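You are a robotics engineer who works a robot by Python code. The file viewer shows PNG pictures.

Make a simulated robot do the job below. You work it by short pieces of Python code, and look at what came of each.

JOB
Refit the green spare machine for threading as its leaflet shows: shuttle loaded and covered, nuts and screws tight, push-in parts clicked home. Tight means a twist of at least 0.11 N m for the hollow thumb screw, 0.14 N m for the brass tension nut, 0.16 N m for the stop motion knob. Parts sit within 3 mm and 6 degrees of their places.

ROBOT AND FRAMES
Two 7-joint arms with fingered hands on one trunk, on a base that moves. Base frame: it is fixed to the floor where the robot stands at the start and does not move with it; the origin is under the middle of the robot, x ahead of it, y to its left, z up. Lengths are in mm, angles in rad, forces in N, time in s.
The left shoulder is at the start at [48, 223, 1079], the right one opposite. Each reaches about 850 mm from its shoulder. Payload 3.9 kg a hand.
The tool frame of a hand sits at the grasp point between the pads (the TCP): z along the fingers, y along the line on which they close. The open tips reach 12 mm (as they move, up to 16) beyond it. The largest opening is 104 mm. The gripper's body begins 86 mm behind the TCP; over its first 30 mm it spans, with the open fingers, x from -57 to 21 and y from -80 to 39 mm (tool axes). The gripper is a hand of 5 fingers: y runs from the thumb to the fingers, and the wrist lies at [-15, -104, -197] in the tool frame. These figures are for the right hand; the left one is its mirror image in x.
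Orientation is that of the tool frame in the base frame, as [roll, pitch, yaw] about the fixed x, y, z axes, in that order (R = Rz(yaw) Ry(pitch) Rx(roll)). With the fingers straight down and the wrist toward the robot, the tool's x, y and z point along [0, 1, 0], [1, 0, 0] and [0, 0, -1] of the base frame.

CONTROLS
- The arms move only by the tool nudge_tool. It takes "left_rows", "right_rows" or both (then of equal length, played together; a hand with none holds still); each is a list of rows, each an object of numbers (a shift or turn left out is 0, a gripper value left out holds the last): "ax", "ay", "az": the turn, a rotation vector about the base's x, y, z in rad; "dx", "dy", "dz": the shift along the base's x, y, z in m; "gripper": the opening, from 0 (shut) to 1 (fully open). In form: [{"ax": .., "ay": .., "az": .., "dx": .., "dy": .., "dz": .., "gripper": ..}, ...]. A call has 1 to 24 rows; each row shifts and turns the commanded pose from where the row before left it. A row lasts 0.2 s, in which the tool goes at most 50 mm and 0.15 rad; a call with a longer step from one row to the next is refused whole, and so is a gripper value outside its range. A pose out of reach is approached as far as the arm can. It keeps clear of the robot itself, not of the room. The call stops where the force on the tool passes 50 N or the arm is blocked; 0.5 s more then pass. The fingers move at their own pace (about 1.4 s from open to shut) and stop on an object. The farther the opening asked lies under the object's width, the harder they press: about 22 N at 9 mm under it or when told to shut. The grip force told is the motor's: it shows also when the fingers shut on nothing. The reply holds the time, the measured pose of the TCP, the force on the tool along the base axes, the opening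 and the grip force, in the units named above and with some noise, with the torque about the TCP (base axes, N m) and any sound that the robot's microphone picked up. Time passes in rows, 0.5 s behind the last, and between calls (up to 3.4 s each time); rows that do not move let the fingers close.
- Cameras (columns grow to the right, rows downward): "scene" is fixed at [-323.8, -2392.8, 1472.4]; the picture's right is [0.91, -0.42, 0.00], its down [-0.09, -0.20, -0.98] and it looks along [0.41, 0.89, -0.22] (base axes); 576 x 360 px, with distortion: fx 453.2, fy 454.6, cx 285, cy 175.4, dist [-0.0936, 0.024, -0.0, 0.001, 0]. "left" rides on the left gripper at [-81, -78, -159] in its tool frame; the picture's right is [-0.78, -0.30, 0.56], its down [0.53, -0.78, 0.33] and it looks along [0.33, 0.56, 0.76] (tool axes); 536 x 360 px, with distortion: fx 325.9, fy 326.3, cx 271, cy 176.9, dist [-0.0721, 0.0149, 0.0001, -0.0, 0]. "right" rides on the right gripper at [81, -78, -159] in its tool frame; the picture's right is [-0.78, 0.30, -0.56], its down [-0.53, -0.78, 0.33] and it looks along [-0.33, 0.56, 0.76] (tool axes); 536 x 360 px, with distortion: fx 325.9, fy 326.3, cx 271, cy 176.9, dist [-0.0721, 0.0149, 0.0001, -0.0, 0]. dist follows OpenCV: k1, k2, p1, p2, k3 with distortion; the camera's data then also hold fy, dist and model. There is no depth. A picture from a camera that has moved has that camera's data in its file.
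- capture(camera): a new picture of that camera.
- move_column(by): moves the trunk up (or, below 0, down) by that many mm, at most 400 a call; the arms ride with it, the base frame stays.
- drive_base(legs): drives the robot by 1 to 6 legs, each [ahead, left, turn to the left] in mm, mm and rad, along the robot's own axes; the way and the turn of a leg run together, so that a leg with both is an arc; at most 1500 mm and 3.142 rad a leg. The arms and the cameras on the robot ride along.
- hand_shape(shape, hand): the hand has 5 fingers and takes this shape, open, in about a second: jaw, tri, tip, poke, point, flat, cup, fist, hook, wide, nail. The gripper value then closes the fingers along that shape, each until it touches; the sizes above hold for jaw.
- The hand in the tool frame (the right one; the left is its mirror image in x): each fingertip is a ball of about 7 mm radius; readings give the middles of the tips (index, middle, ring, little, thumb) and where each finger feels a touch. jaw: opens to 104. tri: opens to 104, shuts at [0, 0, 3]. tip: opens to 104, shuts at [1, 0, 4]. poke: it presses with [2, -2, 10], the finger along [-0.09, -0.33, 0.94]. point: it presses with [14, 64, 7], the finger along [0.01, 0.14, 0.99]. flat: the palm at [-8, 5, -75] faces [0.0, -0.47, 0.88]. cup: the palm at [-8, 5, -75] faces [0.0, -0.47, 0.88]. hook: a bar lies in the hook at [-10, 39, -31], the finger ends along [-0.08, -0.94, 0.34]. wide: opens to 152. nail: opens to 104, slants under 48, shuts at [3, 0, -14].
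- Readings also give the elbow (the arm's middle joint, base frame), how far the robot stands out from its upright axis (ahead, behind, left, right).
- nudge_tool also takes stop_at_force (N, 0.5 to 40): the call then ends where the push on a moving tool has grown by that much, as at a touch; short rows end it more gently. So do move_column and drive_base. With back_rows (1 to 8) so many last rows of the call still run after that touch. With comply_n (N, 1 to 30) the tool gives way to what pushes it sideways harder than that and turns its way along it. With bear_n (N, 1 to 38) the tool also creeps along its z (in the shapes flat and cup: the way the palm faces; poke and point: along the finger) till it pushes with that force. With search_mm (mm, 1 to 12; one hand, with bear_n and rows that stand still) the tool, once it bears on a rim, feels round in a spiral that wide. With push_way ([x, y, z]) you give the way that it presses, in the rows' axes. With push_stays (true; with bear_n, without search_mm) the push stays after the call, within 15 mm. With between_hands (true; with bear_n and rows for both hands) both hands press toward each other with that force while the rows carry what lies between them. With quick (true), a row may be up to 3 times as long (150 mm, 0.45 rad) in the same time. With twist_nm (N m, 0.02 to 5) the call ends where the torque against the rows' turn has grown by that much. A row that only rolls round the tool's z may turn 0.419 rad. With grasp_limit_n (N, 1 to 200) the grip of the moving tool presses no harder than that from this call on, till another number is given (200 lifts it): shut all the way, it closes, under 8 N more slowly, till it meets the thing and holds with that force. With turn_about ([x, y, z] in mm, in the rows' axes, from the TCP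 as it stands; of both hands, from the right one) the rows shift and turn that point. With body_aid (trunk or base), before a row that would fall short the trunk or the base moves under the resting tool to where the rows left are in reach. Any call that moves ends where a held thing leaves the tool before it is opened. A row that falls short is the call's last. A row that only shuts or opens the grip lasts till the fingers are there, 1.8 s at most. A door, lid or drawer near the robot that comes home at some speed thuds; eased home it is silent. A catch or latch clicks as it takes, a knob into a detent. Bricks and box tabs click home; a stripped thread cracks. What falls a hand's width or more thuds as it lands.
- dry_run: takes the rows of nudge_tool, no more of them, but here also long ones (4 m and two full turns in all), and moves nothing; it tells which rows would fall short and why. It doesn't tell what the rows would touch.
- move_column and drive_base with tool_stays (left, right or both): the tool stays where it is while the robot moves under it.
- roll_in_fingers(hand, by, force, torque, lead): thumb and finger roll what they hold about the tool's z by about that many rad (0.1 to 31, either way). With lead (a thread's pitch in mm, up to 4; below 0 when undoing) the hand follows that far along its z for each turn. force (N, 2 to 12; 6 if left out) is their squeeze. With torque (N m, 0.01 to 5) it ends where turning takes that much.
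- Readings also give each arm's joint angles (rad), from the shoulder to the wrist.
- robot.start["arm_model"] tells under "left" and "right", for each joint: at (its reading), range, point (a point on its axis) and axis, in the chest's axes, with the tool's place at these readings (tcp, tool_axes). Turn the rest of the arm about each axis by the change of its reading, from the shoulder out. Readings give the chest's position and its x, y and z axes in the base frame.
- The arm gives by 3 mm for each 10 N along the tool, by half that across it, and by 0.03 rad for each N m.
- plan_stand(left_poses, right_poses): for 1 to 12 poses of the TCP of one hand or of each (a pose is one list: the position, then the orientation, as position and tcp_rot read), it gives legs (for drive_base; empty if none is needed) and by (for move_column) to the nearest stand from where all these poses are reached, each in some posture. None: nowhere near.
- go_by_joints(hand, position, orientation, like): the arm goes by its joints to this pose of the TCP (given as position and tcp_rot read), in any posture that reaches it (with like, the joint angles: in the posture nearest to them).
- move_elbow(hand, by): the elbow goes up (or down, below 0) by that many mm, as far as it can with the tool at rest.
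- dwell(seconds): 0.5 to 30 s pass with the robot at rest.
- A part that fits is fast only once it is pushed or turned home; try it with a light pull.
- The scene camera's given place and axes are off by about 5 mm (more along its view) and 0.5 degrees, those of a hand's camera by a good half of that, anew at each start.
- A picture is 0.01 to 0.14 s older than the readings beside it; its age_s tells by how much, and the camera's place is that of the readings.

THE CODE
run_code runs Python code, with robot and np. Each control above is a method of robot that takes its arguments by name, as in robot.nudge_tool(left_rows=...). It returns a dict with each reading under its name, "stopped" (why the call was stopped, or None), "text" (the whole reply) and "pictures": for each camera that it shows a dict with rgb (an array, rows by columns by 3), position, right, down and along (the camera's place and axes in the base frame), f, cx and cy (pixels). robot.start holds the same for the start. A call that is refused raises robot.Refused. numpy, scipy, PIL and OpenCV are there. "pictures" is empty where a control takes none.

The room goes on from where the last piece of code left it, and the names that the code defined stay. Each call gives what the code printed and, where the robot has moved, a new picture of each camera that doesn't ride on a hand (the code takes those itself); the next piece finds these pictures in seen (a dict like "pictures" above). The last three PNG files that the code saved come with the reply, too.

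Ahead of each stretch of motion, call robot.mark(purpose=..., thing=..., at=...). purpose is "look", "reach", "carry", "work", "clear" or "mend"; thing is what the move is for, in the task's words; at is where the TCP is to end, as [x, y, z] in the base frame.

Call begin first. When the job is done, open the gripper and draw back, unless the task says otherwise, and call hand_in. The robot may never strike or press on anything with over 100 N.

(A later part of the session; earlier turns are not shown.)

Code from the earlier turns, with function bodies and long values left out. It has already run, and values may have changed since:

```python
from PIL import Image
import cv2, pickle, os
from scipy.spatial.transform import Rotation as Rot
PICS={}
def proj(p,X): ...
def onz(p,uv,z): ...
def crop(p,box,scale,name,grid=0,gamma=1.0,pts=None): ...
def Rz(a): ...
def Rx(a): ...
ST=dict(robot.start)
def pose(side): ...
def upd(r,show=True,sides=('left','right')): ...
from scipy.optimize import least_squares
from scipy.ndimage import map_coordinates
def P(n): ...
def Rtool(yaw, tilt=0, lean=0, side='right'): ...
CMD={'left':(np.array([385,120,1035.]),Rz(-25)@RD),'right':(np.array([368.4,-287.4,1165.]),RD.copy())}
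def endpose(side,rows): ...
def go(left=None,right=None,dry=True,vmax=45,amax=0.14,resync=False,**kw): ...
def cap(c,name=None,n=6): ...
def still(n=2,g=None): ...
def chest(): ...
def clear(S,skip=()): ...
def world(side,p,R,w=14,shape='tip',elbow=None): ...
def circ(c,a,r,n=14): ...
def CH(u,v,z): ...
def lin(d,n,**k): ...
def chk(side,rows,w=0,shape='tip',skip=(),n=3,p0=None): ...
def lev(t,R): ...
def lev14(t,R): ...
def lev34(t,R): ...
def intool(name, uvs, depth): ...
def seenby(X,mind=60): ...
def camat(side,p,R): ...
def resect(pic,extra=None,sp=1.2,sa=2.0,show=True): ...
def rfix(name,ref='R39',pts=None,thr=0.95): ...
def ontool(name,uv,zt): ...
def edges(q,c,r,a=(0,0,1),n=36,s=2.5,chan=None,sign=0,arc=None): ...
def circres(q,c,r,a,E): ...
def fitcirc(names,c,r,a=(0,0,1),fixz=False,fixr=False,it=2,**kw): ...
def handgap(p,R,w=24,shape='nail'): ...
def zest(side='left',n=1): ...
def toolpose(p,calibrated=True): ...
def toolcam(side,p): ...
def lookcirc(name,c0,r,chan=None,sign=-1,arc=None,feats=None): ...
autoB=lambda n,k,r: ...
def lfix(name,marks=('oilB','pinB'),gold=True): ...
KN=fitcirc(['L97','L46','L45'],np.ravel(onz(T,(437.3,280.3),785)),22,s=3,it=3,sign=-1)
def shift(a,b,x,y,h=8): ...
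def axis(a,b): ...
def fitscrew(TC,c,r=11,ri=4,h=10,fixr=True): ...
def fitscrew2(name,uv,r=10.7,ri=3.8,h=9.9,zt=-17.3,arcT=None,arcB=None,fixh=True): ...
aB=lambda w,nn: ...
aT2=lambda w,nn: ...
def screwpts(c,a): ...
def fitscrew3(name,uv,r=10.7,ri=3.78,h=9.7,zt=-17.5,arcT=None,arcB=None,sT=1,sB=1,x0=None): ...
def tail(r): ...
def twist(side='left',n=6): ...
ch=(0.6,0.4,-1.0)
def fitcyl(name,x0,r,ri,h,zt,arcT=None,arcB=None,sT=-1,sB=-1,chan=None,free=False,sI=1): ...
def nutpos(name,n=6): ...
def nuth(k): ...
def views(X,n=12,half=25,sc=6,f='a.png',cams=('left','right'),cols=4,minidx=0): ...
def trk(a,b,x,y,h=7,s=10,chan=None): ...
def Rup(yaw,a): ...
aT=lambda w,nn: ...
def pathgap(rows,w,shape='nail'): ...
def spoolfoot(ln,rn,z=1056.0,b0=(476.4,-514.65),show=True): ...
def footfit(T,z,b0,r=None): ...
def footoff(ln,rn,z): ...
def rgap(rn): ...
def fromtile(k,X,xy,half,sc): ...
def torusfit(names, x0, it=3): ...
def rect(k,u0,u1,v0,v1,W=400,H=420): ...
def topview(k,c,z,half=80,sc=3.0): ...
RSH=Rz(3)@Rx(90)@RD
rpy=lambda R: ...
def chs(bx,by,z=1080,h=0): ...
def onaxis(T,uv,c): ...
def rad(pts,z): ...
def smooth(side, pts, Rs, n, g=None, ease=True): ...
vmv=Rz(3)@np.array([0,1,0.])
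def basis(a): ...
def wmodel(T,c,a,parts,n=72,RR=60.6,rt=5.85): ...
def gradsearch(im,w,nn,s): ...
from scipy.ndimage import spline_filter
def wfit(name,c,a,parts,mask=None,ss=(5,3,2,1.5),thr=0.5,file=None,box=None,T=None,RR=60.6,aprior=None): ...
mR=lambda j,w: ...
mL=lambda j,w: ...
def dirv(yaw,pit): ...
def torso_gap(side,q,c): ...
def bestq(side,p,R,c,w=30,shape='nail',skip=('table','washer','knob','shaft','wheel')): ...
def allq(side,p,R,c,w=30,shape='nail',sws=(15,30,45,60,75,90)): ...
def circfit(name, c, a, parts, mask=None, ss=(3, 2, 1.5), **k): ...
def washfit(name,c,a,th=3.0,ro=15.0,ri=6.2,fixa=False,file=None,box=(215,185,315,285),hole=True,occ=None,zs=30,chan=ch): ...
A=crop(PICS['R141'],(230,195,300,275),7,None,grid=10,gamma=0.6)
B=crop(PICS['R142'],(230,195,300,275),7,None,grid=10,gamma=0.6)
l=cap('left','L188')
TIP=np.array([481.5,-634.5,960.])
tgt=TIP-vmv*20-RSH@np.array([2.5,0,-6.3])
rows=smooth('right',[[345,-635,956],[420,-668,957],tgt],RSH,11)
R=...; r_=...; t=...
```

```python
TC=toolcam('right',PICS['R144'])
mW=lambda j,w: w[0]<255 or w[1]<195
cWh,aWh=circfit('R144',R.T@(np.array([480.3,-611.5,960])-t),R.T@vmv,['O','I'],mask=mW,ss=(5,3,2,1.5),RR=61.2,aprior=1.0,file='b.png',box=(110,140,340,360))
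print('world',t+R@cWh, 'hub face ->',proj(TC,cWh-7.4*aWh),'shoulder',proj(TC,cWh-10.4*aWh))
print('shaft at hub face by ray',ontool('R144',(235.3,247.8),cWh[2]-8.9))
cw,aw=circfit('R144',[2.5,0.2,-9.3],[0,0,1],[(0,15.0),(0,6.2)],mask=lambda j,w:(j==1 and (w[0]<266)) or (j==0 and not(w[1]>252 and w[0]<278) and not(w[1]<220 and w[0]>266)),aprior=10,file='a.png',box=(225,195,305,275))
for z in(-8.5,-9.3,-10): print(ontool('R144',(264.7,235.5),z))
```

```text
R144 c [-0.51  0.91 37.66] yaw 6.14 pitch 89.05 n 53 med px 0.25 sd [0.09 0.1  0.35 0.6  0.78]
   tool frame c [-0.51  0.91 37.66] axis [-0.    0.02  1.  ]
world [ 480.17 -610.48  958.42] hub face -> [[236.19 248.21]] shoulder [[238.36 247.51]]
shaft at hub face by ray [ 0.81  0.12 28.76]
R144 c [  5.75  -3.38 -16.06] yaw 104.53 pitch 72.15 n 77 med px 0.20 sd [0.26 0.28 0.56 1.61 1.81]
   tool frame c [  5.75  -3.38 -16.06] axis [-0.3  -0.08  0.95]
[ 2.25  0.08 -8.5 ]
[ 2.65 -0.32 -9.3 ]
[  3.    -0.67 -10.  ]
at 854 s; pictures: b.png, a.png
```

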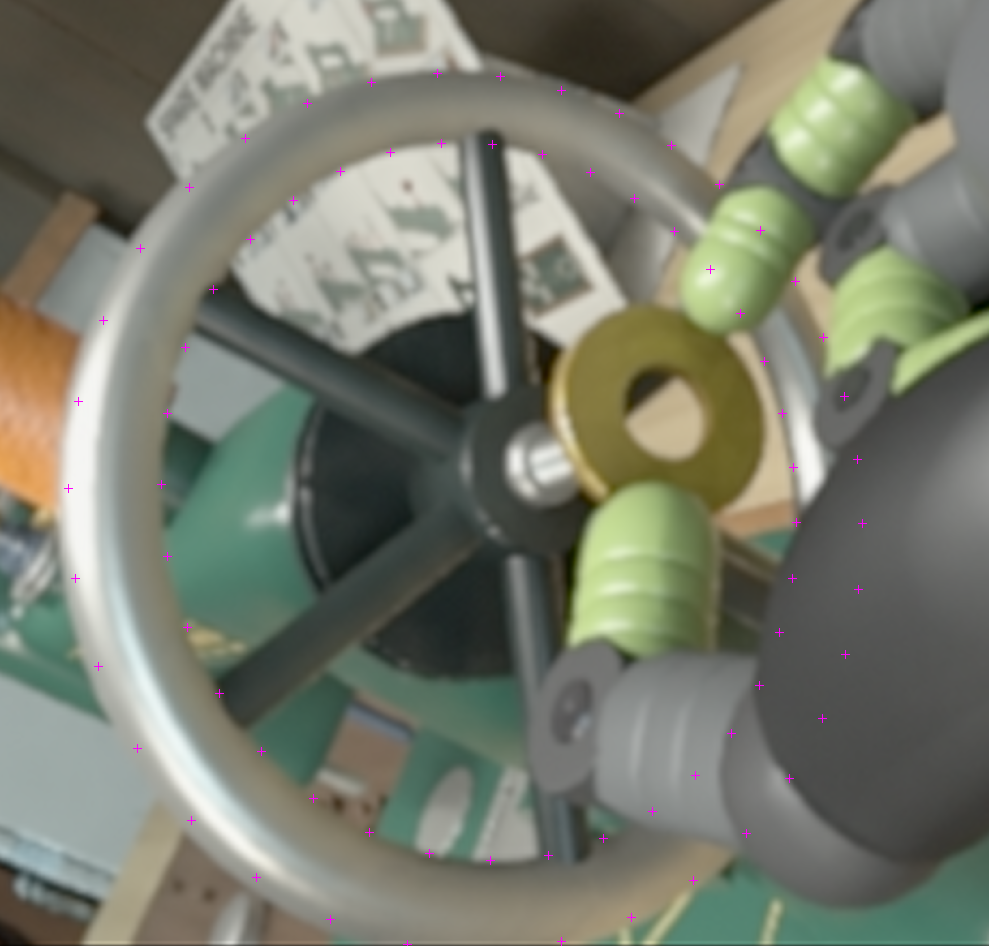

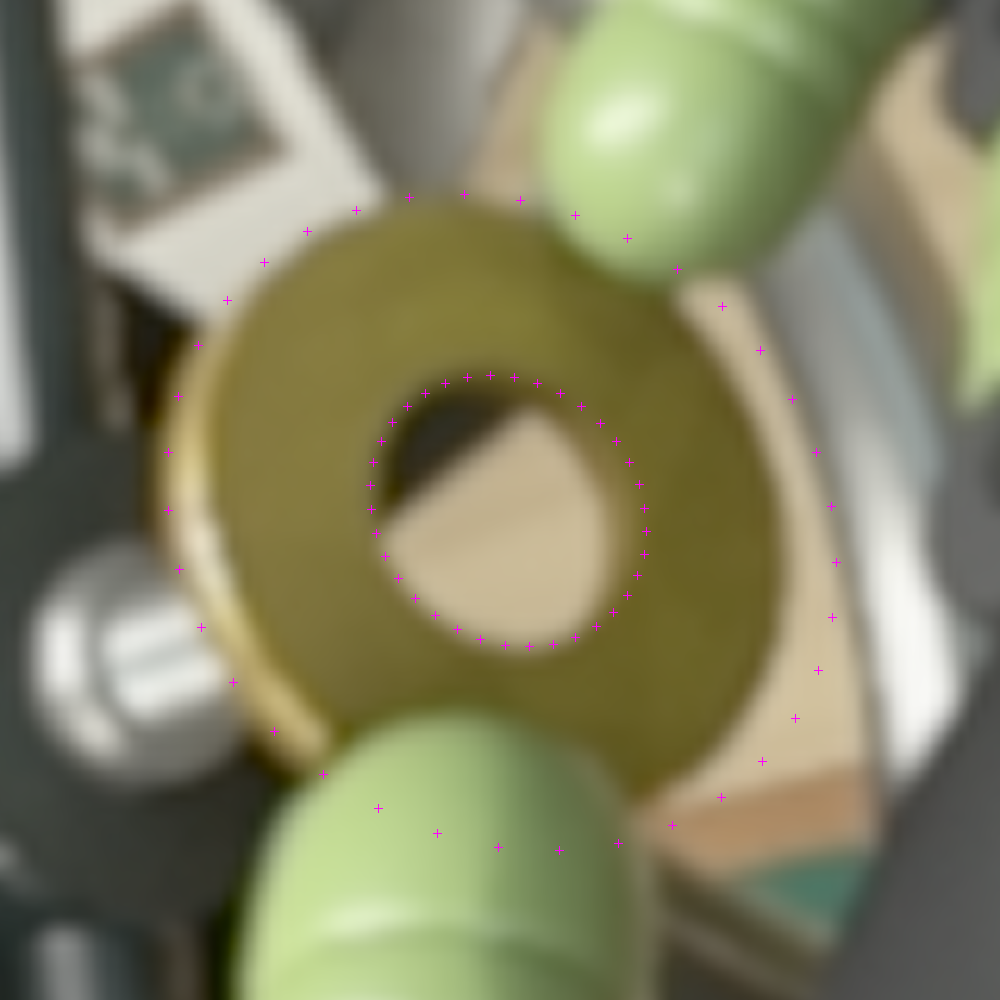

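```python
def ptfit(name,sets,c,a=(0,0,1),zs=1.0,asd=10):
    T=toolcam(PICS[name]['cam'],PICS[name]); a0,e,f=basis(a)
    def fn(x):
        aa=a0+x[3]/100*e+x[4]/100*f; aa/=np.linalg.norm(aa)
        return np.r_[np.concatenate([circres(T,x[:3]+o*aa,r_,aa,np.array(E,float)) for o,r_,E in sets])/0.35,(x[2]-c[2])/zs,x[3:]/asd]
    S=least_squares(fn,np.r_[c,0,0].astype(float),diff_step=None); x=S.x; aa=a0+x[3]/100*e+x[4]/100*f; aa/=np.linalg.norm(aa)
    print(name,'c',x[:3].round(2),'axis',aa.round(3),'rms px %.2f'%(0.35*np.sqrt((S.fun**2).mean()))); return x[:3],aa
cw,aw=ptfit('R144',[(0,14.8,[(241.8,233),(243,224),(247.5,216.3),(259,210.5),(281,223),(286.3,233),(287.3,241),(284,252),(278,258),(246.5,247),(251,253)]),(0,6.2,[(255,236),(257.3,227.5),(263,224.5),(271.5,228),(275.3,237),(267,246.7),(259,243.5)])],[2.5,0,-9.0],zs=2)
crop(PICS['R144'],(225,195,305,275),12,'a.png',gamma=0.6,pts=proj(TC,np.vstack([circ(cw,aw,14.8,30),circ(cw,aw,6.2,16)])));
```

```text
R144 c [ 1.41  0.98 -7.35] axis [-0.07 -0.06  0.99] rms px 0.45
at 854 s; pictures: a.png
```

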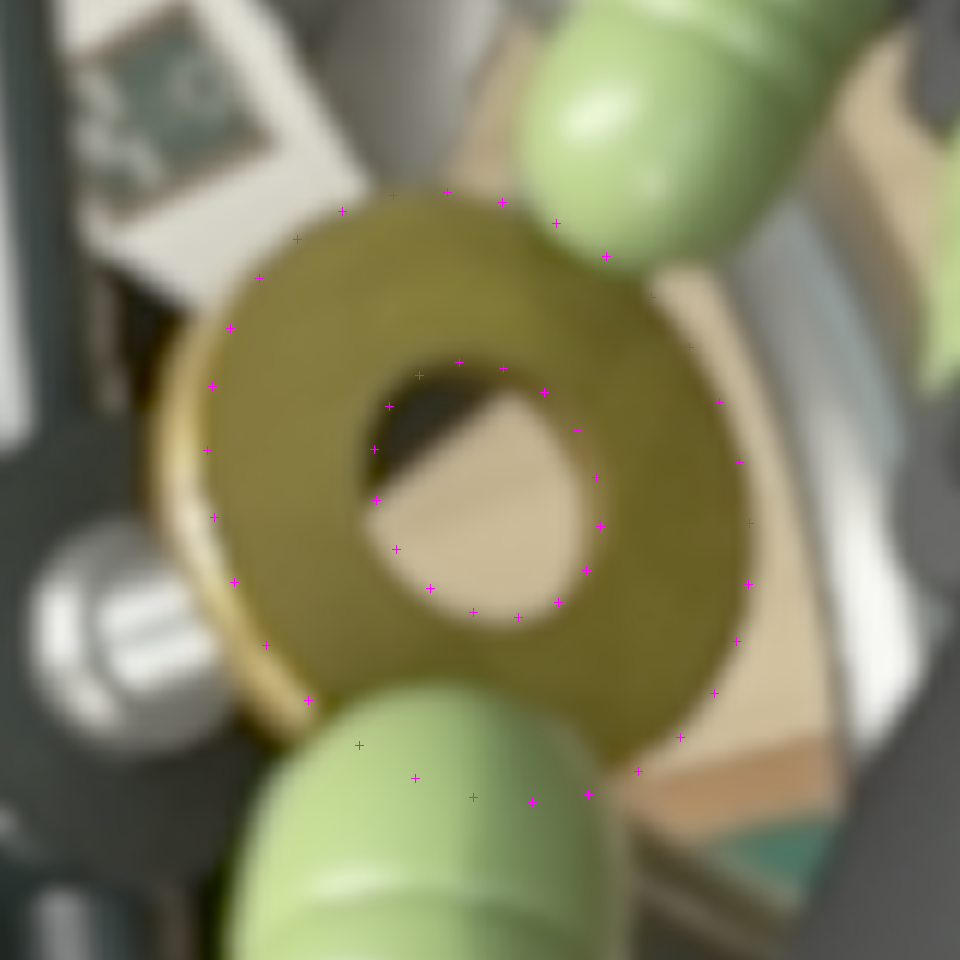

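```python
robot.mark(purpose='work',thing='brass washer',at=[480,-612,957])
PW0=CMD['right'][0].copy()
r=go(right=lin(vmv*14+[0.2,0,-1.9],3)+lin(vmv*15,5),stop_at_force=2.5)
print('advance',(pose('right')[0]-PW0)@vmv)
r_=cap('right','R145'); t,R=toolpose(PICS['R145'],False); print(t)
cWh,aWh=circfit('R145',R.T@(np.array([480.2,-610.5,958.6])-t),R.T@vmv,['O','I'],mask=mW,ss=(5,3,2,1.5),RR=61.2,aprior=1.0)
print('world',t+R@cWh)
crop(r_,(225,195,305,275),12,'a.png',grid=10,gamma=0.6); crop(r_,(120,130,370,360),4,'b.png',gamma=0.6);
```

```text
t 855.6 stopped: None
  right [480.6, -618.0, 956.3] [0.156, -1.568, -1.671] F [0.5, -0.6, -0.1] T [-0.02, 0.0, 0.02] w 22.3 gf 6.0
   tips [2.0, 19.8, -13.3] [1.7, -19.8, -15.5] elbow [98.2, -728.5, 938.7] q [0.168, 0.81, 0.136, 1.344, 2.327, -1.243, 0.058] err [-0.3   1.22  0.7 ]
   > right_touch: [[-2.2, 12.6, -6.7], -, -, -, [0.5, -14.7, -6.0]]
advance 30.224489684069148
[ 482.11 -619.78  956.54]
R145 c [2.36 0.78 9.  ] yaw -53.29 pitch 88.28 n 61 med px 0.31 sd [0.12 0.13 0.41 0.43 0.57]
   tool frame c [2.36 0.78 9.  ] axis [0.02 0.02 1.  ]
world [ 482.4  -610.75  958.91]
at 856 s; pictures: scene, a.png, b.png
```

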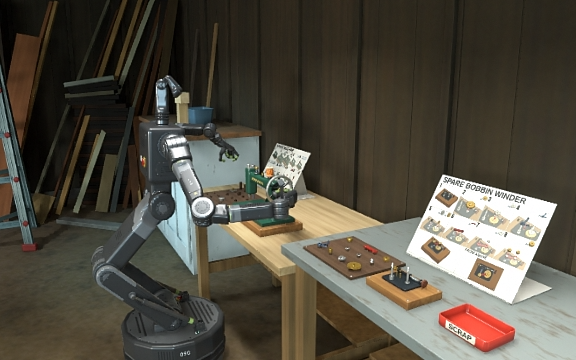

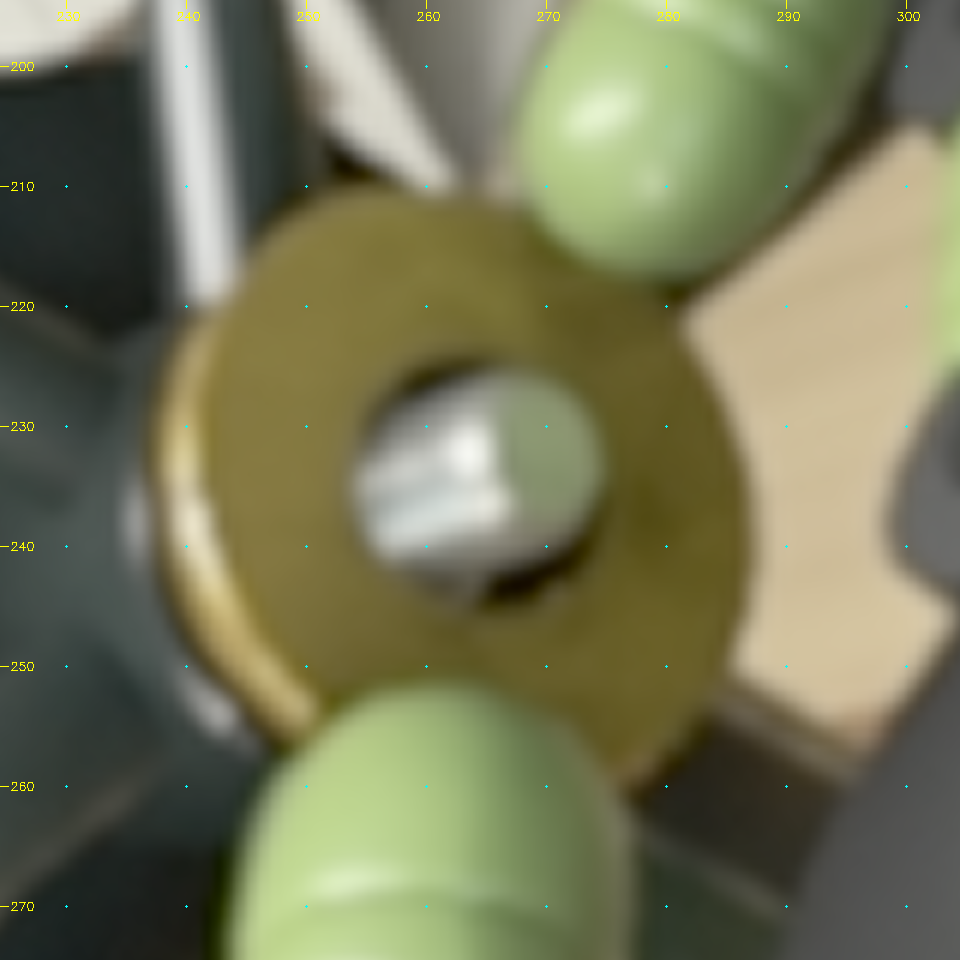

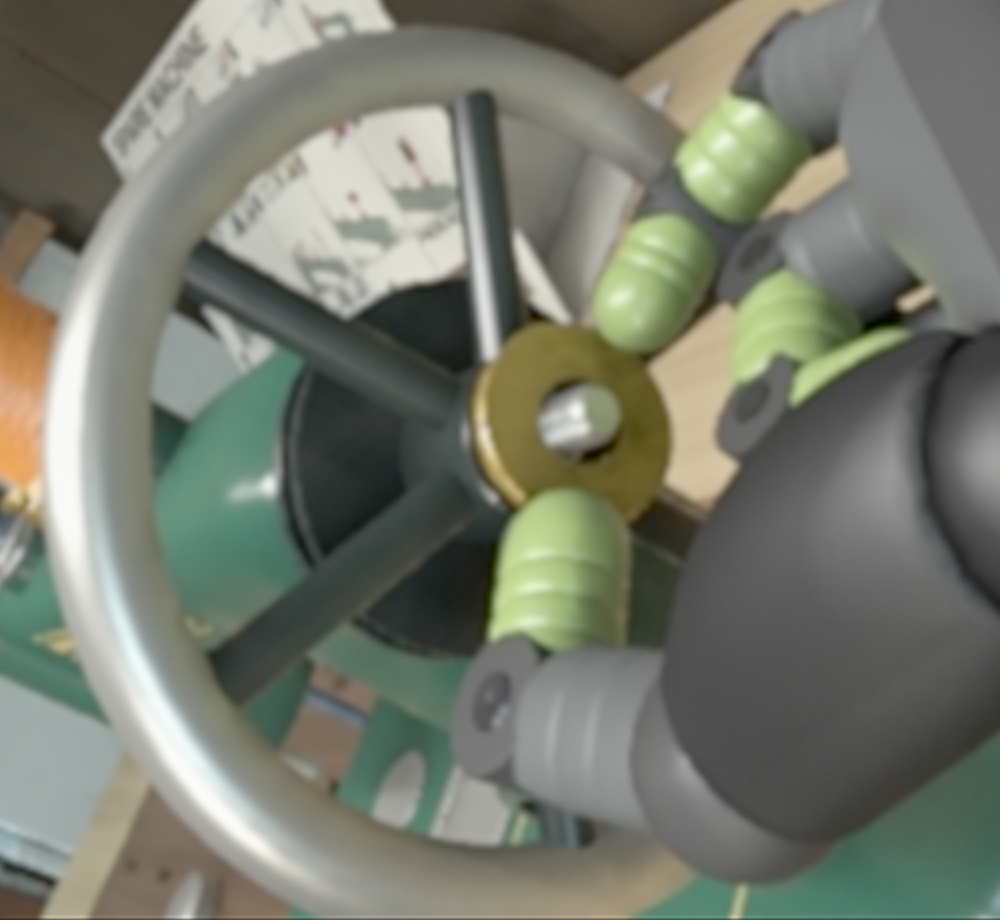

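```python
print(ontool('R145',(269.6,232.2),-13.4))
PW1=CMD['right'][0].copy()
r=go(right=lin(vmv*2+[0.3,0,0.3],1)+lin(vmv*9,7),stop_at_force=3.5)
print('advance',(pose('right')[0]-PW1)@vmv)
r_=cap('right','R146'); t,R=toolpose(PICS['R146'],False); print(t)
cWh,aWh=circfit('R146',R.T@(np.array([481.5,-610.5,958.6])-t),R.T@vmv,['O','I'],mask=mW,ss=(5,3,2,1.5),RR=61.2,aprior=1.0)
print('world',t+R@cWh)
crop(r_,(225,195,305,275),12,'a.png',grid=10,gamma=0.6); crop(r_,(120,130,370,360),4,'b.png',gamma=0.6);
```

```text
[  2.53   0.89 -13.4 ]
t 857.5 stopped: stopped in row 7 (right hand): the force on the tool changed by as much as was asked; the commanded pose now lies on the row's line, as far along as the tool got
  right [480.2, -613.0, 956.9] [0.866, -1.569, -2.383] F [1.0, -1.1, -0.7] T [0.0, 0.01, 0.0] w 22.6 gf 5.8
   tips [1.9, 17.7, -13.2] [1.7, -19.8, -15.5] elbow [99.5, -728.1, 938.1] q [0.161, 0.806, 0.136, 1.365, 2.321, -1.227, 0.066] err [0. 0. 0.]
   > right_touch: [[0.3, 14.1, -8.6], -, -, -, [-0.2, -14.5, -7.1]]
   > stopped in row 7 (right hand): the force on the tool changed by as much as was asked; the commanded pose now lies on the row's line, as far along as the tool got
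advance 6.24903893158759
[ 480.13 -614.8   957.43]
R146 c [1.77 0.34 1.79] yaw 23.52 pitch 89.57 n 54 med px 0.30 sd [0.14 0.13 0.47 0.47 0.52]
   tool frame c [1.77 0.34 1.79] axis [-0.    0.01  1.  ]
world [ 480.37 -613.    959.2 ]
at 858 s; pictures: scene, a.png, b.png
```

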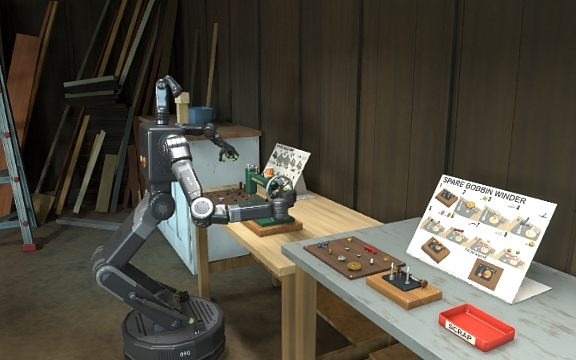

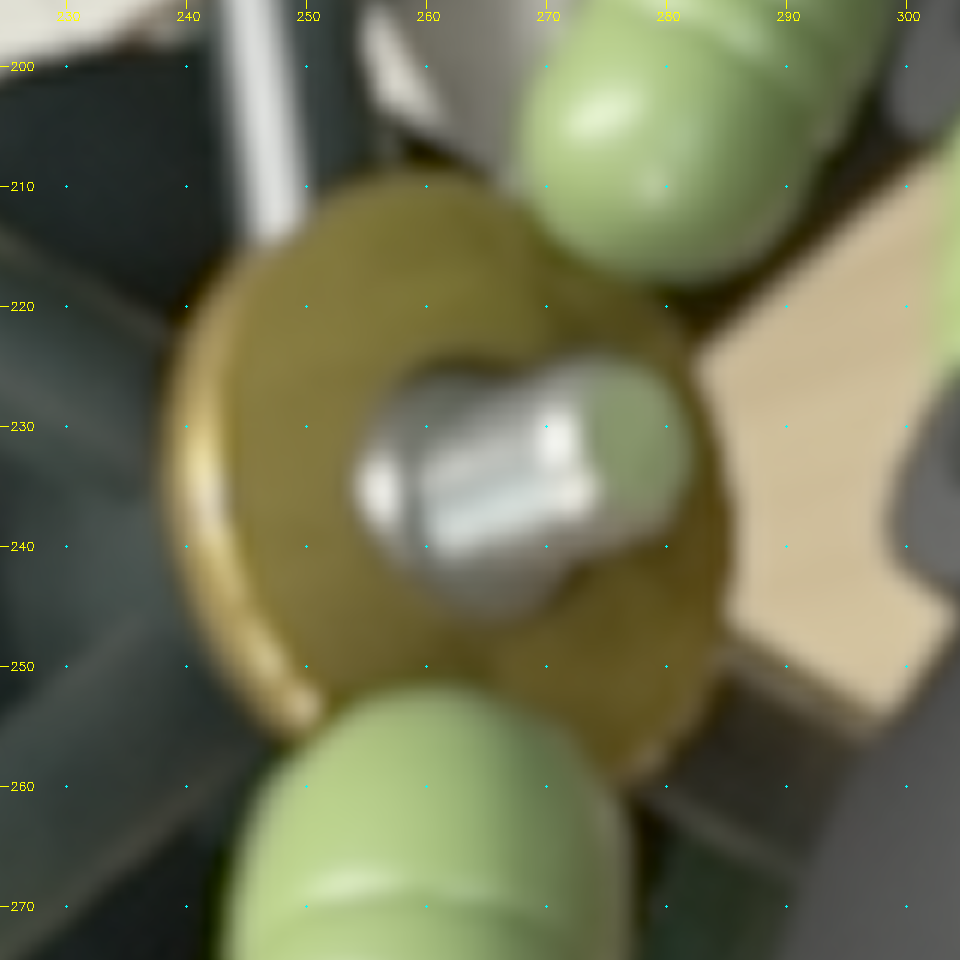

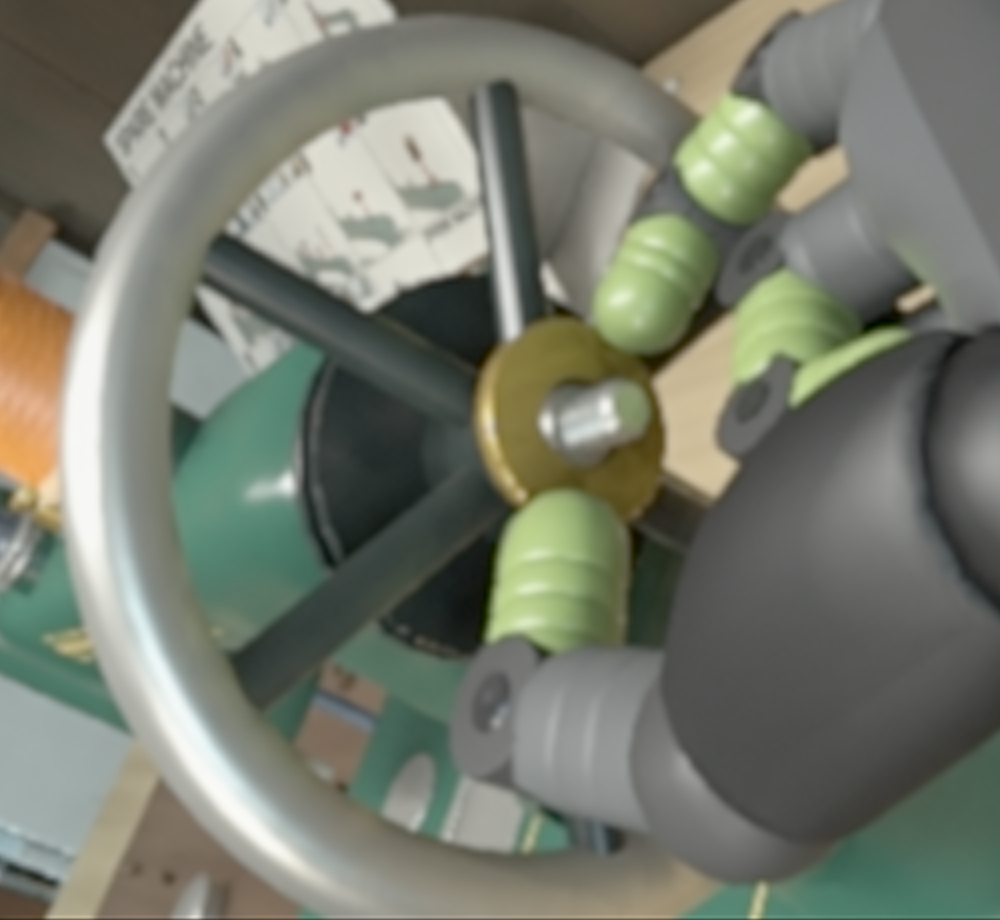

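```python
robot.mark(purpose='clear',thing='brass washer',at=[420,-668,957])
p0=CMD['right'][0].copy()
rows=still(2,0.40)+lin(-vmv*8,2)
sv=CMD['right']; CMD['right']=endpose('right',rows); rows+=smooth('right',[p0-vmv*38+[-4,0,0],[425,-668,957]],RSH,6,g=0.47); CMD['right']=sv
if chk('right',rows,44,'nail',skip=('shaft','wheel')):
    r=go(right=rows,grasp_limit_n=200)
    r_=cap('right','R147'); crop(r_,(120,80,370,310),4,'a.png',gamma=0.6)
RK=Rtool(55)
print(allq('right',[387.6,-26,772],RK,chest()))
for a in(-60,-40,-20,0,30,60,90,120):
    Rr=RSH@Rz(a); print(a,bestq('right',[481,-625,959],Rr,chest()))
```

```text
10 rows; least clearance [('pillar', (25, 2)), ('arm', (26, 1)), ('spool', (91, 1)), ('felt', (92, 1)), ('bed', (96, 1))]
every row is in reach
t 860.8 stopped: None
  right [424.5, -668.2, 956.9] [0.624, -1.57, -2.144] F [-0.9, 1.0, -0.3] T [-0.02, 0.0, -0.01] w 49.0 gf 0.1
   tips [1.2, 30.6, -13.2] [0.8, -32.3, -14.0] elbow [59.3, -740.9, 947.9] q [-0.023, 0.857, 0.33, 1.347, 2.395, -1.365, 0.028] err [-0.5 -0.2 -0.1]
[(15, 0.1, -16, 'table', 71), (30, 0.18, 4, 'table', 77), (45, 0.23, 18, 'head', 72), (60, 0.25, 28, 'head', 58), (75, 0.25, 35, 'head', 46), (90, 0.21, 36, 'head', 38)]
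-60 (105, 0.2, 156, 'arm', 37, [0.9, 0.94, -1.39, 0.75, -2.62, -1.81, -1.48])
-40 (30, 0.4, 126, 'arm', 37, [0.39, 0.59, 0.24, 1.0, 2.42, -1.6, -0.62])
-20 (30, 0.53, 127, 'pillar', 37, [0.29, 0.6, 0.33, 1.19, 2.23, -1.47, -0.23])
0 (45, 0.61, 145, 'pillar', 37, [0.19, 0.77, 0.2, 1.32, 2.25, -1.3, 0.1])
30 (60, 0.68, 165, 'arm', 37, [0.2, 0.99, 0.03, 1.41, 2.18, -1.25, 0.63])
60 (75, 0.63, 177, 'arm', 37, [0.5, 1.18, -0.41, 1.35, 2.23, -1.36, 1.07])
90 (90, 0.44, 175, 'arm', 37, [1.19, 1.2, -1.26, 1.17, 2.39, -1.57, 1.39])
120 (105, 0.12, 161, 'arm', 37, [1.51, 0.99, -1.78, 0.85, 2.58, -1.89, 1.65])
at 861 s; pictures: scene, a.png
```

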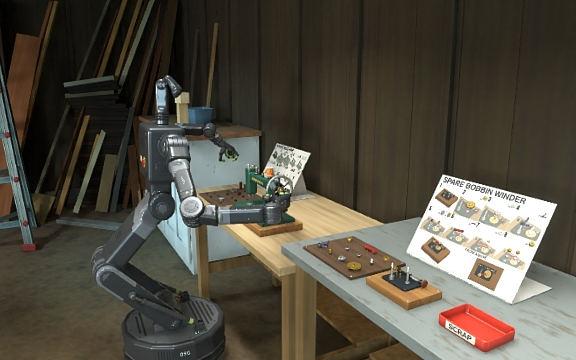

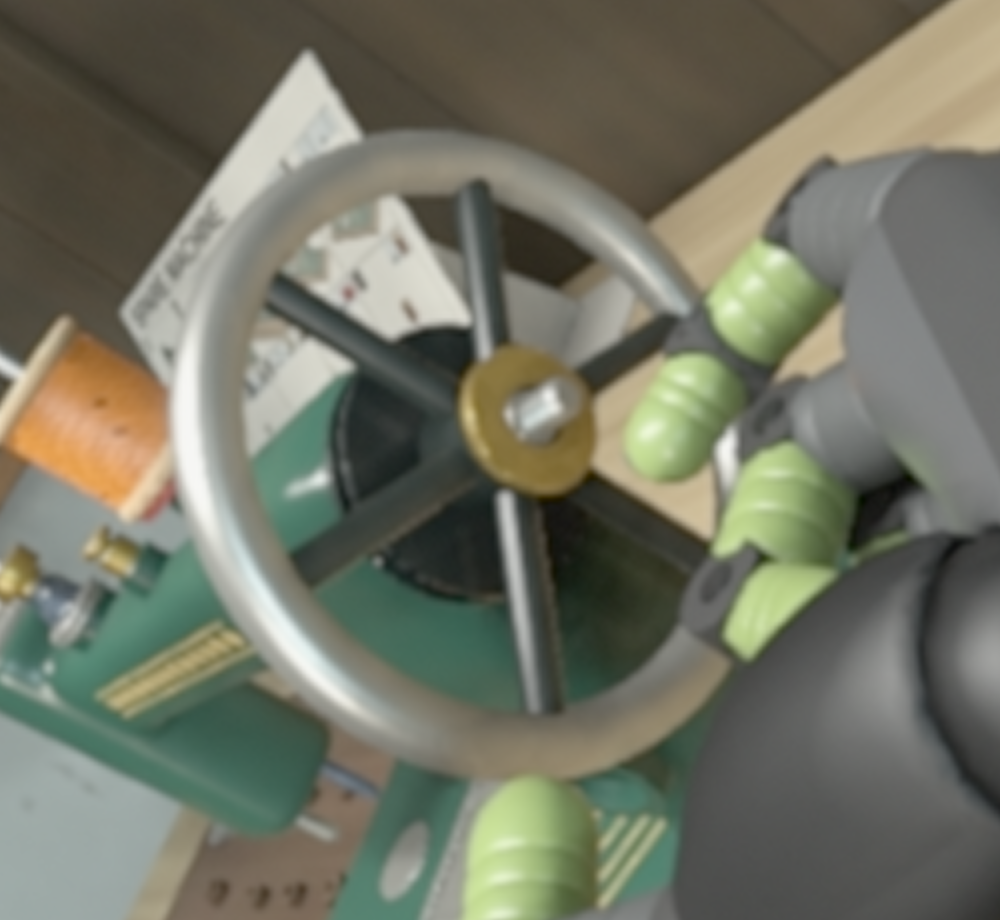

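```python
from scipy.spatial.transform import Slerp
def mix(Ra,Rb,f): return Slerp([0,1],Rot.from_matrix([Ra,Rb]))(f).as_matrix()
robot.mark(purpose='reach',thing='stop motion knob',at=[387.6,-26,815])
rows=smooth('right',[[348,-635,957],[322,-540,955],[335,-390,935],[365,-190,880],[387.6,-26,815]],[RSH,RSH,mix(RSH,RK,0.3),mix(RSH,RK,0.7),RK],24,g=0.49)
print(max(np.linalg.norm([r['dx'],r['dy'],r['dz']]) for r in rows),max(np.linalg.norm([r['ax'],r['ay'],r['az']]) for r in rows))
RC=Rtool(0,0,0,'left')
lr=[{'dx':0.0}]*12+smooth('left',[[510,130,825]],RC,12,g=0.27)
ok=chk('right',rows,50,'nail'); ok2=chk('left',lr,30,'nail')
if ok and ok2:
    r=go(right=rows,left=lr)
    d=clear(world('right',*CMD['right'],50,'nail',ST['right_elbow'])); print(sorted((round(v),k) for k,v in d.items())[:6])
    r_=cap('right','R148'); l=cap('left','L189'); crop(r_,(0,0,536,360),2,'a.png',gamma=0.7); crop(l,(0,0,536,360),2,'b.png',gamma=0.7);
```

```text
0.03514950998303986 0.11429466918069531
24 rows; least clearance [('head', (1, 17)), ('wheel', (10, 5)), ('arm', (11, 16)), ('nbar', (14, 16)), ('tscrew', (32, 16))]
every row is in reach
24 rows; least clearance [('hold1', (32, 24)), ('hold2', (36, 24)), ('coverknob', (41, 24)), ('cover', (51, 24)), ('table', (60, 24))]
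every row is in reach
t 866.9 stopped: None
  left [509.0, 131.4, 823.0] [-3.14, 0.003, 1.57] F [-1.2, -0.1, 0.0] T [-0.02, -0.02, -0.02] w 28.3 gf 0.0
  right [390.0, -27.3, 813.4] [3.139, 0.001, 2.529] F [0.0, 0.0, 0.4] T [-0.01, 0.03, 0.03] w 50.9 gf 0.0
   tips [-1.7, 20.9, -14.1] [-1.7, -22.0, -15.4] elbow [149.6, 268.9, 1128.1] q [1.314, 1.33, -1.649, 1.812, 0.923, -0.703, 0.805] err [-1.   1.4 -2. ]
   tips [-0.1, 33.2, -10.8] [0.2, -32.6, -12.6] elbow [301.7, -416.9, 958.3] q [0.929, -0.164, -1.351, 1.501, 0.51, -1.237, 0.555] err [ 2.4 -1.3 -1.6]
[(36, 'knob'), (50, 'table'), (63, 'head'), (66, 'washer'), (74, 'arm'), (77, 'nbar')]
at 867 s; pictures: scene, a.png, b.png
```

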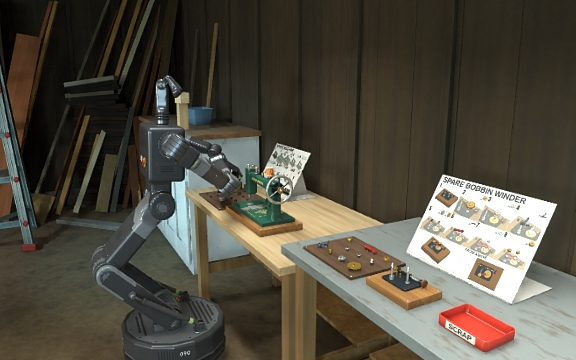

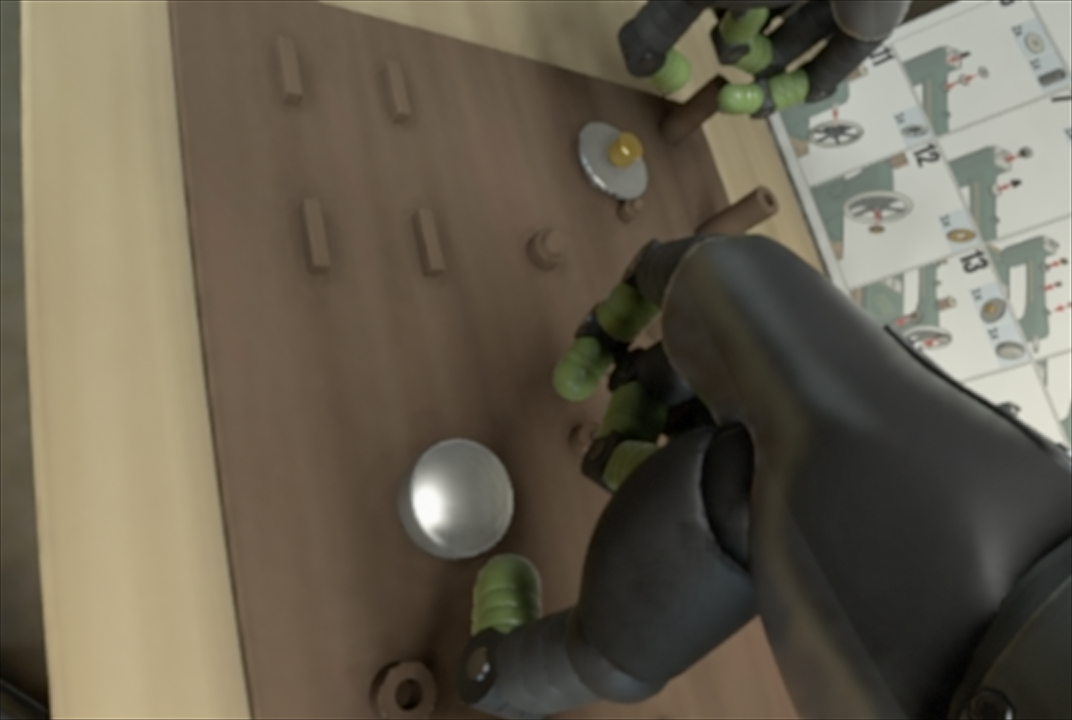

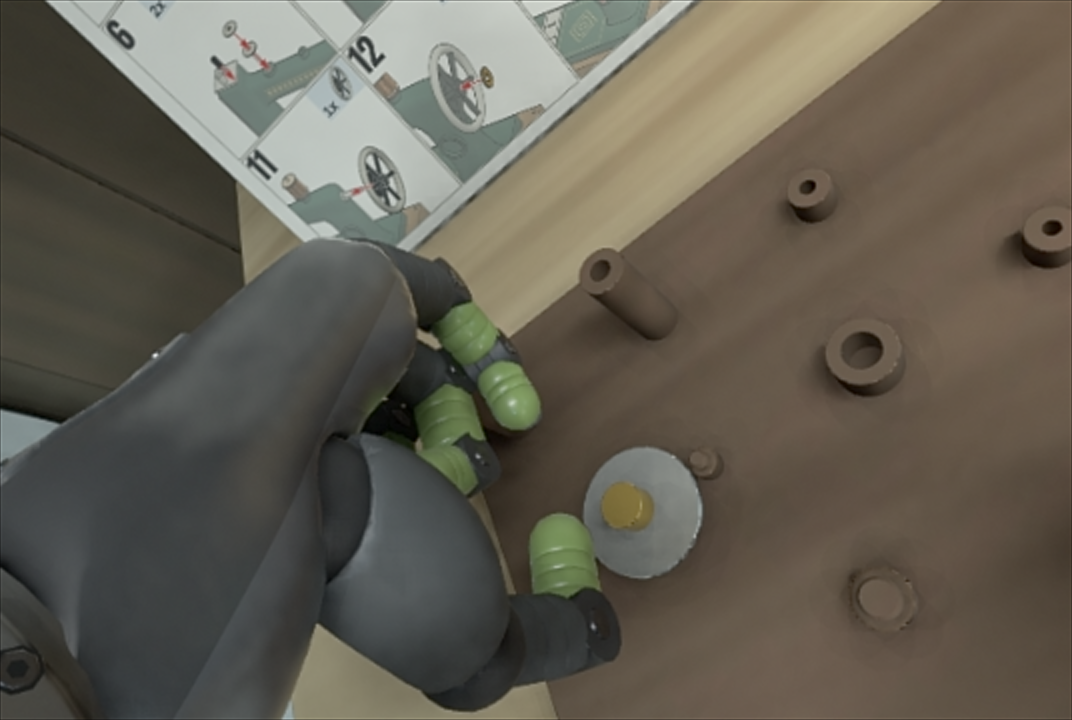

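```python
s=cap('scene','S7',10)
A=crop(PICS['S6'],(220,155,320,235),6,None); B=crop(PICS['S7'],(220,155,320,235),6,None)
Image.fromarray(np.hstack([A,B])).save('a.png')
for pt in[(262,222),(295,218),(250,182),(272,205)]:
    g0=PICS['S6']['rgb'].mean(2).astype(np.float32); g1=PICS['S7']['rgb'].mean(2).astype(np.float32); x,y=pt
    print(pt,np.round(cv2.phaseCorrelate(g0[y-8:y+8,x-8:x+8],g1[y-8:y+8,x-8:x+8],cv2.createHanningWindow((16,16),cv2.CV_32F))[0],2))
print(KN)
A=crop(PICS['R148'],(190,210,270,290),7,None,grid=10,gamma=0.7); B=crop(PICS['L189'],(283,215,363,295),7,None,grid=10,gamma=0.7); C_=crop(PICS['R148'],(278,50,334,106),10,None,grid=10,gamma=0.6)
Image.fromarray(np.hstack([A,B,C_])).save('b.png')
k1=fitcirc(['R148','L81','L45','L96'],[387.6,-26.1,783.3],18.9,s=2)
k2=fitcirc(['R148'],[387.6,-26.1,783.3],18.9,s=2,fixz=True)
c1=fitcirc(['L189','R139','L63','L54'],[512.3,130.3,779],22.3,s=2,sign=-1)
c2=fitcirc(['L189','R139','L63','L54'],[512.3,130.3,791],8,s=2,sign=-1,chan=ch)
```

```text
(262, 222) [-0.04 -0.26]
(295, 218) [-0.07  0.27]
(250, 182) [ 0.04 -0.01]
(272, 205) [ 0.26 -0.29]
[387.67 -26.2  783.32  18.89]
circle [387.74 -26.36 783.59  18.83] rms px 0.75 {'R148': 31, 'L81': 22, 'L45': 36, 'L96': 36}
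circle [387.53 -25.16 783.3   18.81] rms px 0.56 {'R148': 35}
circle [507.68 129.44 779.75  21.83] rms px 0.45 {'L189': 34, 'R139': 27, 'L63': 36, 'L54': 36}
circle [507.74 129.53 792.19   7.32] rms px 0.43 {'L189': 34, 'R139': 26, 'L63': 36, 'L54': 36}
at 867 s; pictures: a.png, b.png
```

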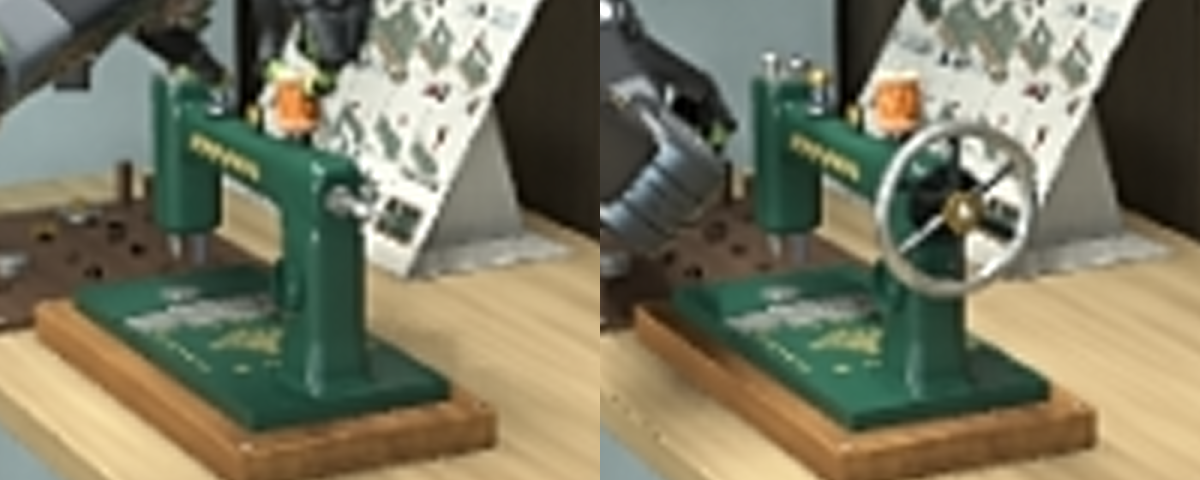

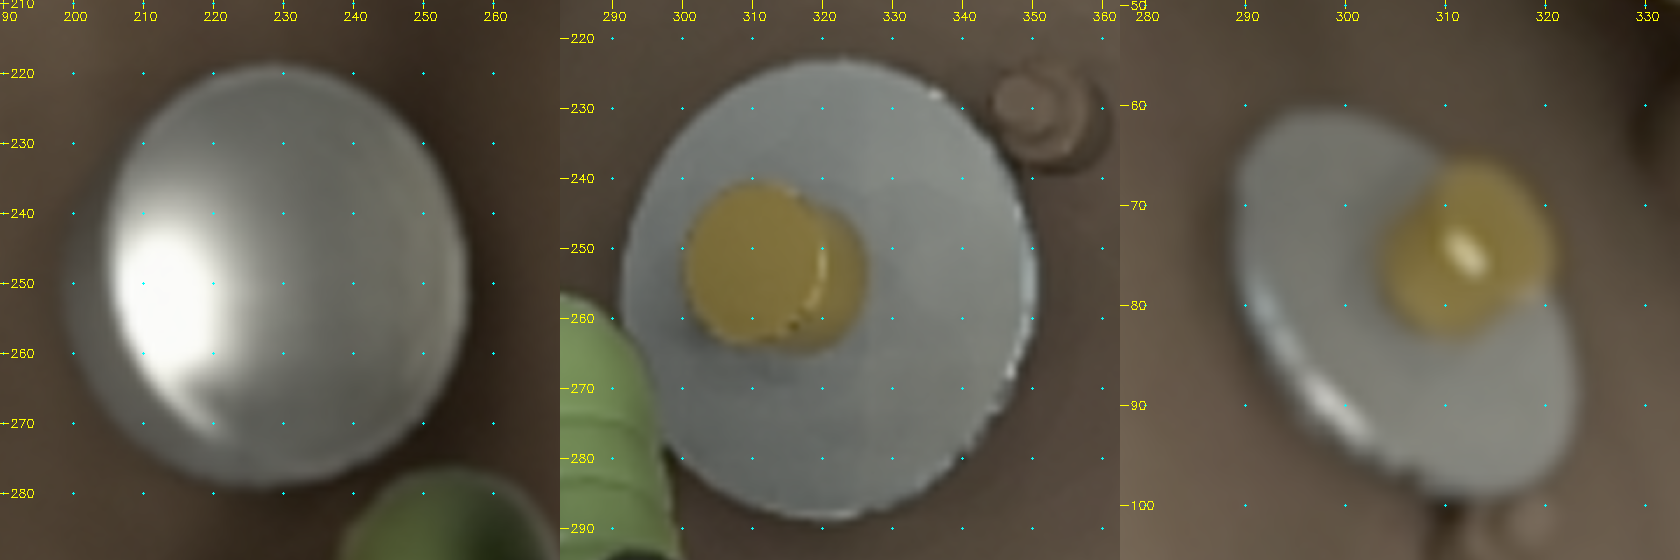

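```python
T=P('R148'); t,R=toolpose(PICS['R148'],False)
for z in(771,772,773,774): X=onz(T,np.array([[198.2,252],[203,267.5],[213,276]]),z); print(z,np.hypot(X[:,0]-k2[0],X[:,1]-k2[1]).round(2))
kt=R.T@(k2[:3]-t); print('knob in tool',kt)
robot.mark(purpose='reach',thing='stop motion knob',at=[388,-27,767])
d=R@np.array([kt[0]-1.5,kt[1]+0.5,0])
r=go(right=lin(d+[0,0,-(t[2]-777)],4)+lin([0,0,-12],6),stop_at_force=2.5)
r_=cap('right','R149'); t,R=toolpose(PICS['R149'],False)
k3=fitcirc(['R149'],k2[:3],18.8,s=3,fixz=True,arc=lambda w,n:n[0]>-0.3); print(t,R.T@(k3[:3]-t))
crop(r_,(200,160,330,310),7,'a.png',grid=10,gamma=0.6);
```

```text
771 [18.48 19.03 18.87]
772 [18.91 19.44 19.16]
773 [19.34 19.86 19.45]
774 [19.76 20.27 19.75]
knob in tool [ 2.06  0.45 31.52]
t 870.1 stopped: None
  right [390.1, -24.8, 765.7] [3.14, 0.001, 2.531] F [1.1, 0.7, 1.2] T [0.0, 0.01, -0.02] w 50.7 gf 0.0
   tips [0.1, 33.5, -12.7] [0.2, -32.6, -12.6] elbow [308.8, -423.3, 961.8] q [0.96, -0.148, -1.504, 1.408, 0.525, -1.072, 0.646] err [2.41 0.1  0.52]
   > right_touch: [[4.1, 30.8, -1.9], -, -, -, [-4.2, -53.0, -12.6]]
circle [387.34 -26.02 783.3   19.18] rms px 0.46 {'R149': 19}
[388.71 -26.02 766.55] [  1.07  -0.78 -16.75]
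at 870 s; pictures: scene, a.png
```

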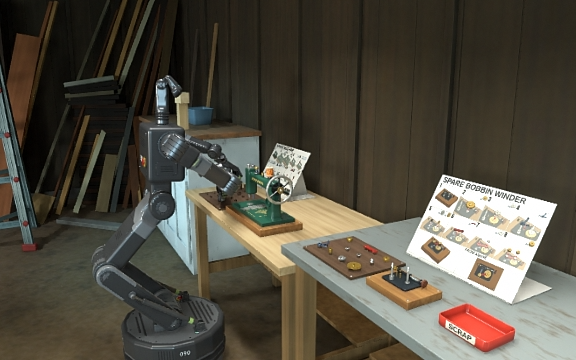

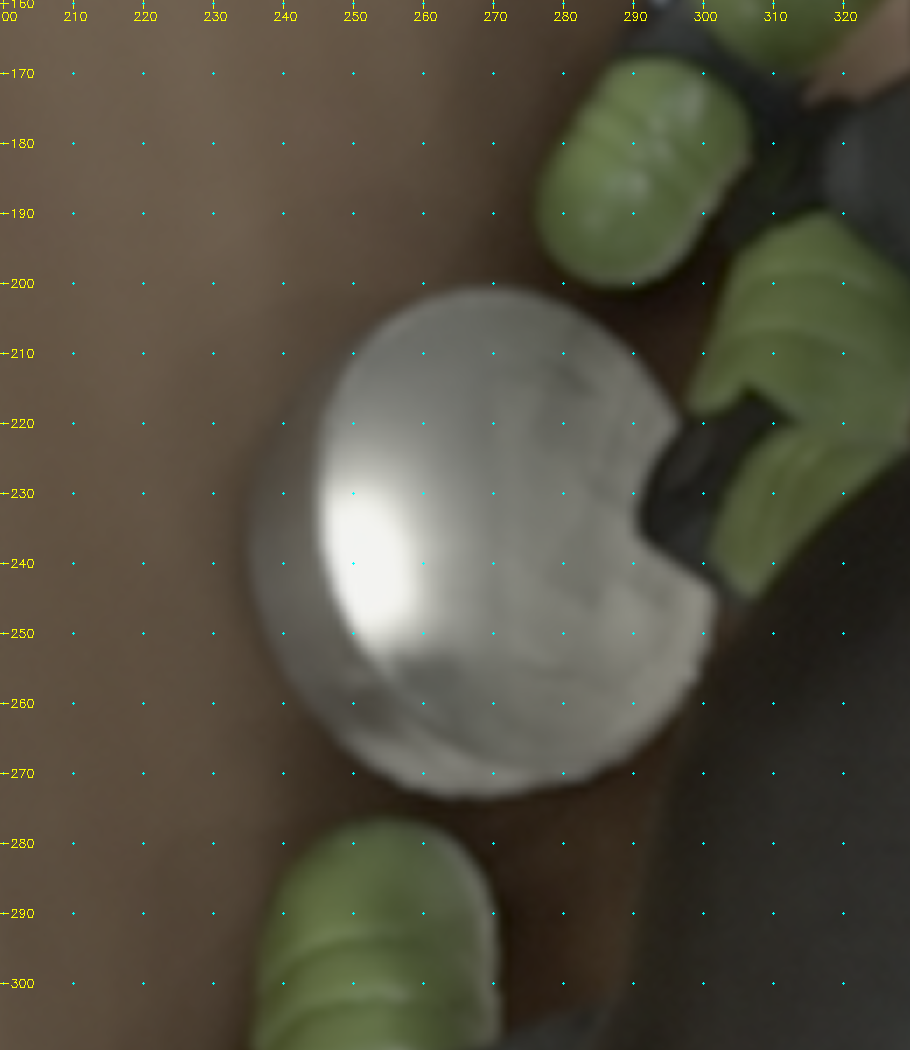

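```python
r=go(right=still(3,0.0),grasp_limit_n=12,dry=False)
robot.mark(purpose='carry',thing='stop motion knob',at=[483,-660,959])
r=go(right=lin([0,0,6],2)+lin([0,0,34],4)+still(2))
r_=cap('right','R150'); print(r['right_fingertips'])
crop(r_,(220,180,320,290),9,'a.png',grid=10,gamma=0.6);
```

```text
t 871.2 stopped: None
  right [390.5, -25.1, 766.6] [3.141, 0.001, 2.527] F [-0.4, 0.4, 0.9] T [-0.06, 0.06, -0.07] w 33.9 gf 12.1
   tips [2.1, 23.7, -13.9] [2.7, -26.1, -15.4] elbow [308.8, -423.3, 961.8] q [0.96, -0.15, -1.504, 1.407, 0.525, -1.073, 0.646] err [ 2.81 -0.2   1.42]
   > left_mean force: [0.25, -0.27, 0.14]
   > right_mean force: [-0.21, 0.44, 1.33]
   > right_touch: [[2.2, 17.2, -13.8], -, -, -, [1.8, -19.5, -15.1]]
t 873.0 stopped: None
  right [389.1, -24.7, 806.0] [3.139, 0.001, 2.527] F [-0.7, -0.8, -0.7] T [0.01, 0.0, -0.02] w 30.9 gf 12.2
   tips [2.1, 21.5, -13.5] [1.2, -25.5, -13.3] elbow [327.7, -428.9, 992.6] q [1.07, -0.147, -1.518, 1.48, 0.609, -1.129, 0.707] err [1.41 0.2  0.82]
   > left_mean force: [-0.17, 0.15, -0.48]
   > right_mean force: [-0.05, 0.15, -0.76]
   > right_touch: [[-0.1, 16.6, -10.7], -, -, -, [1.4, -18.6, -12.3]]
[[2.1, 21.5, -13.5], [-7.6, -2.1, -59.5], [-24.8, -5.6, -65.0], [-37.1, -6.1, -69.6], [1.2, -25.5, -13.3]]
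at 873 s; pictures: scene, a.png
```

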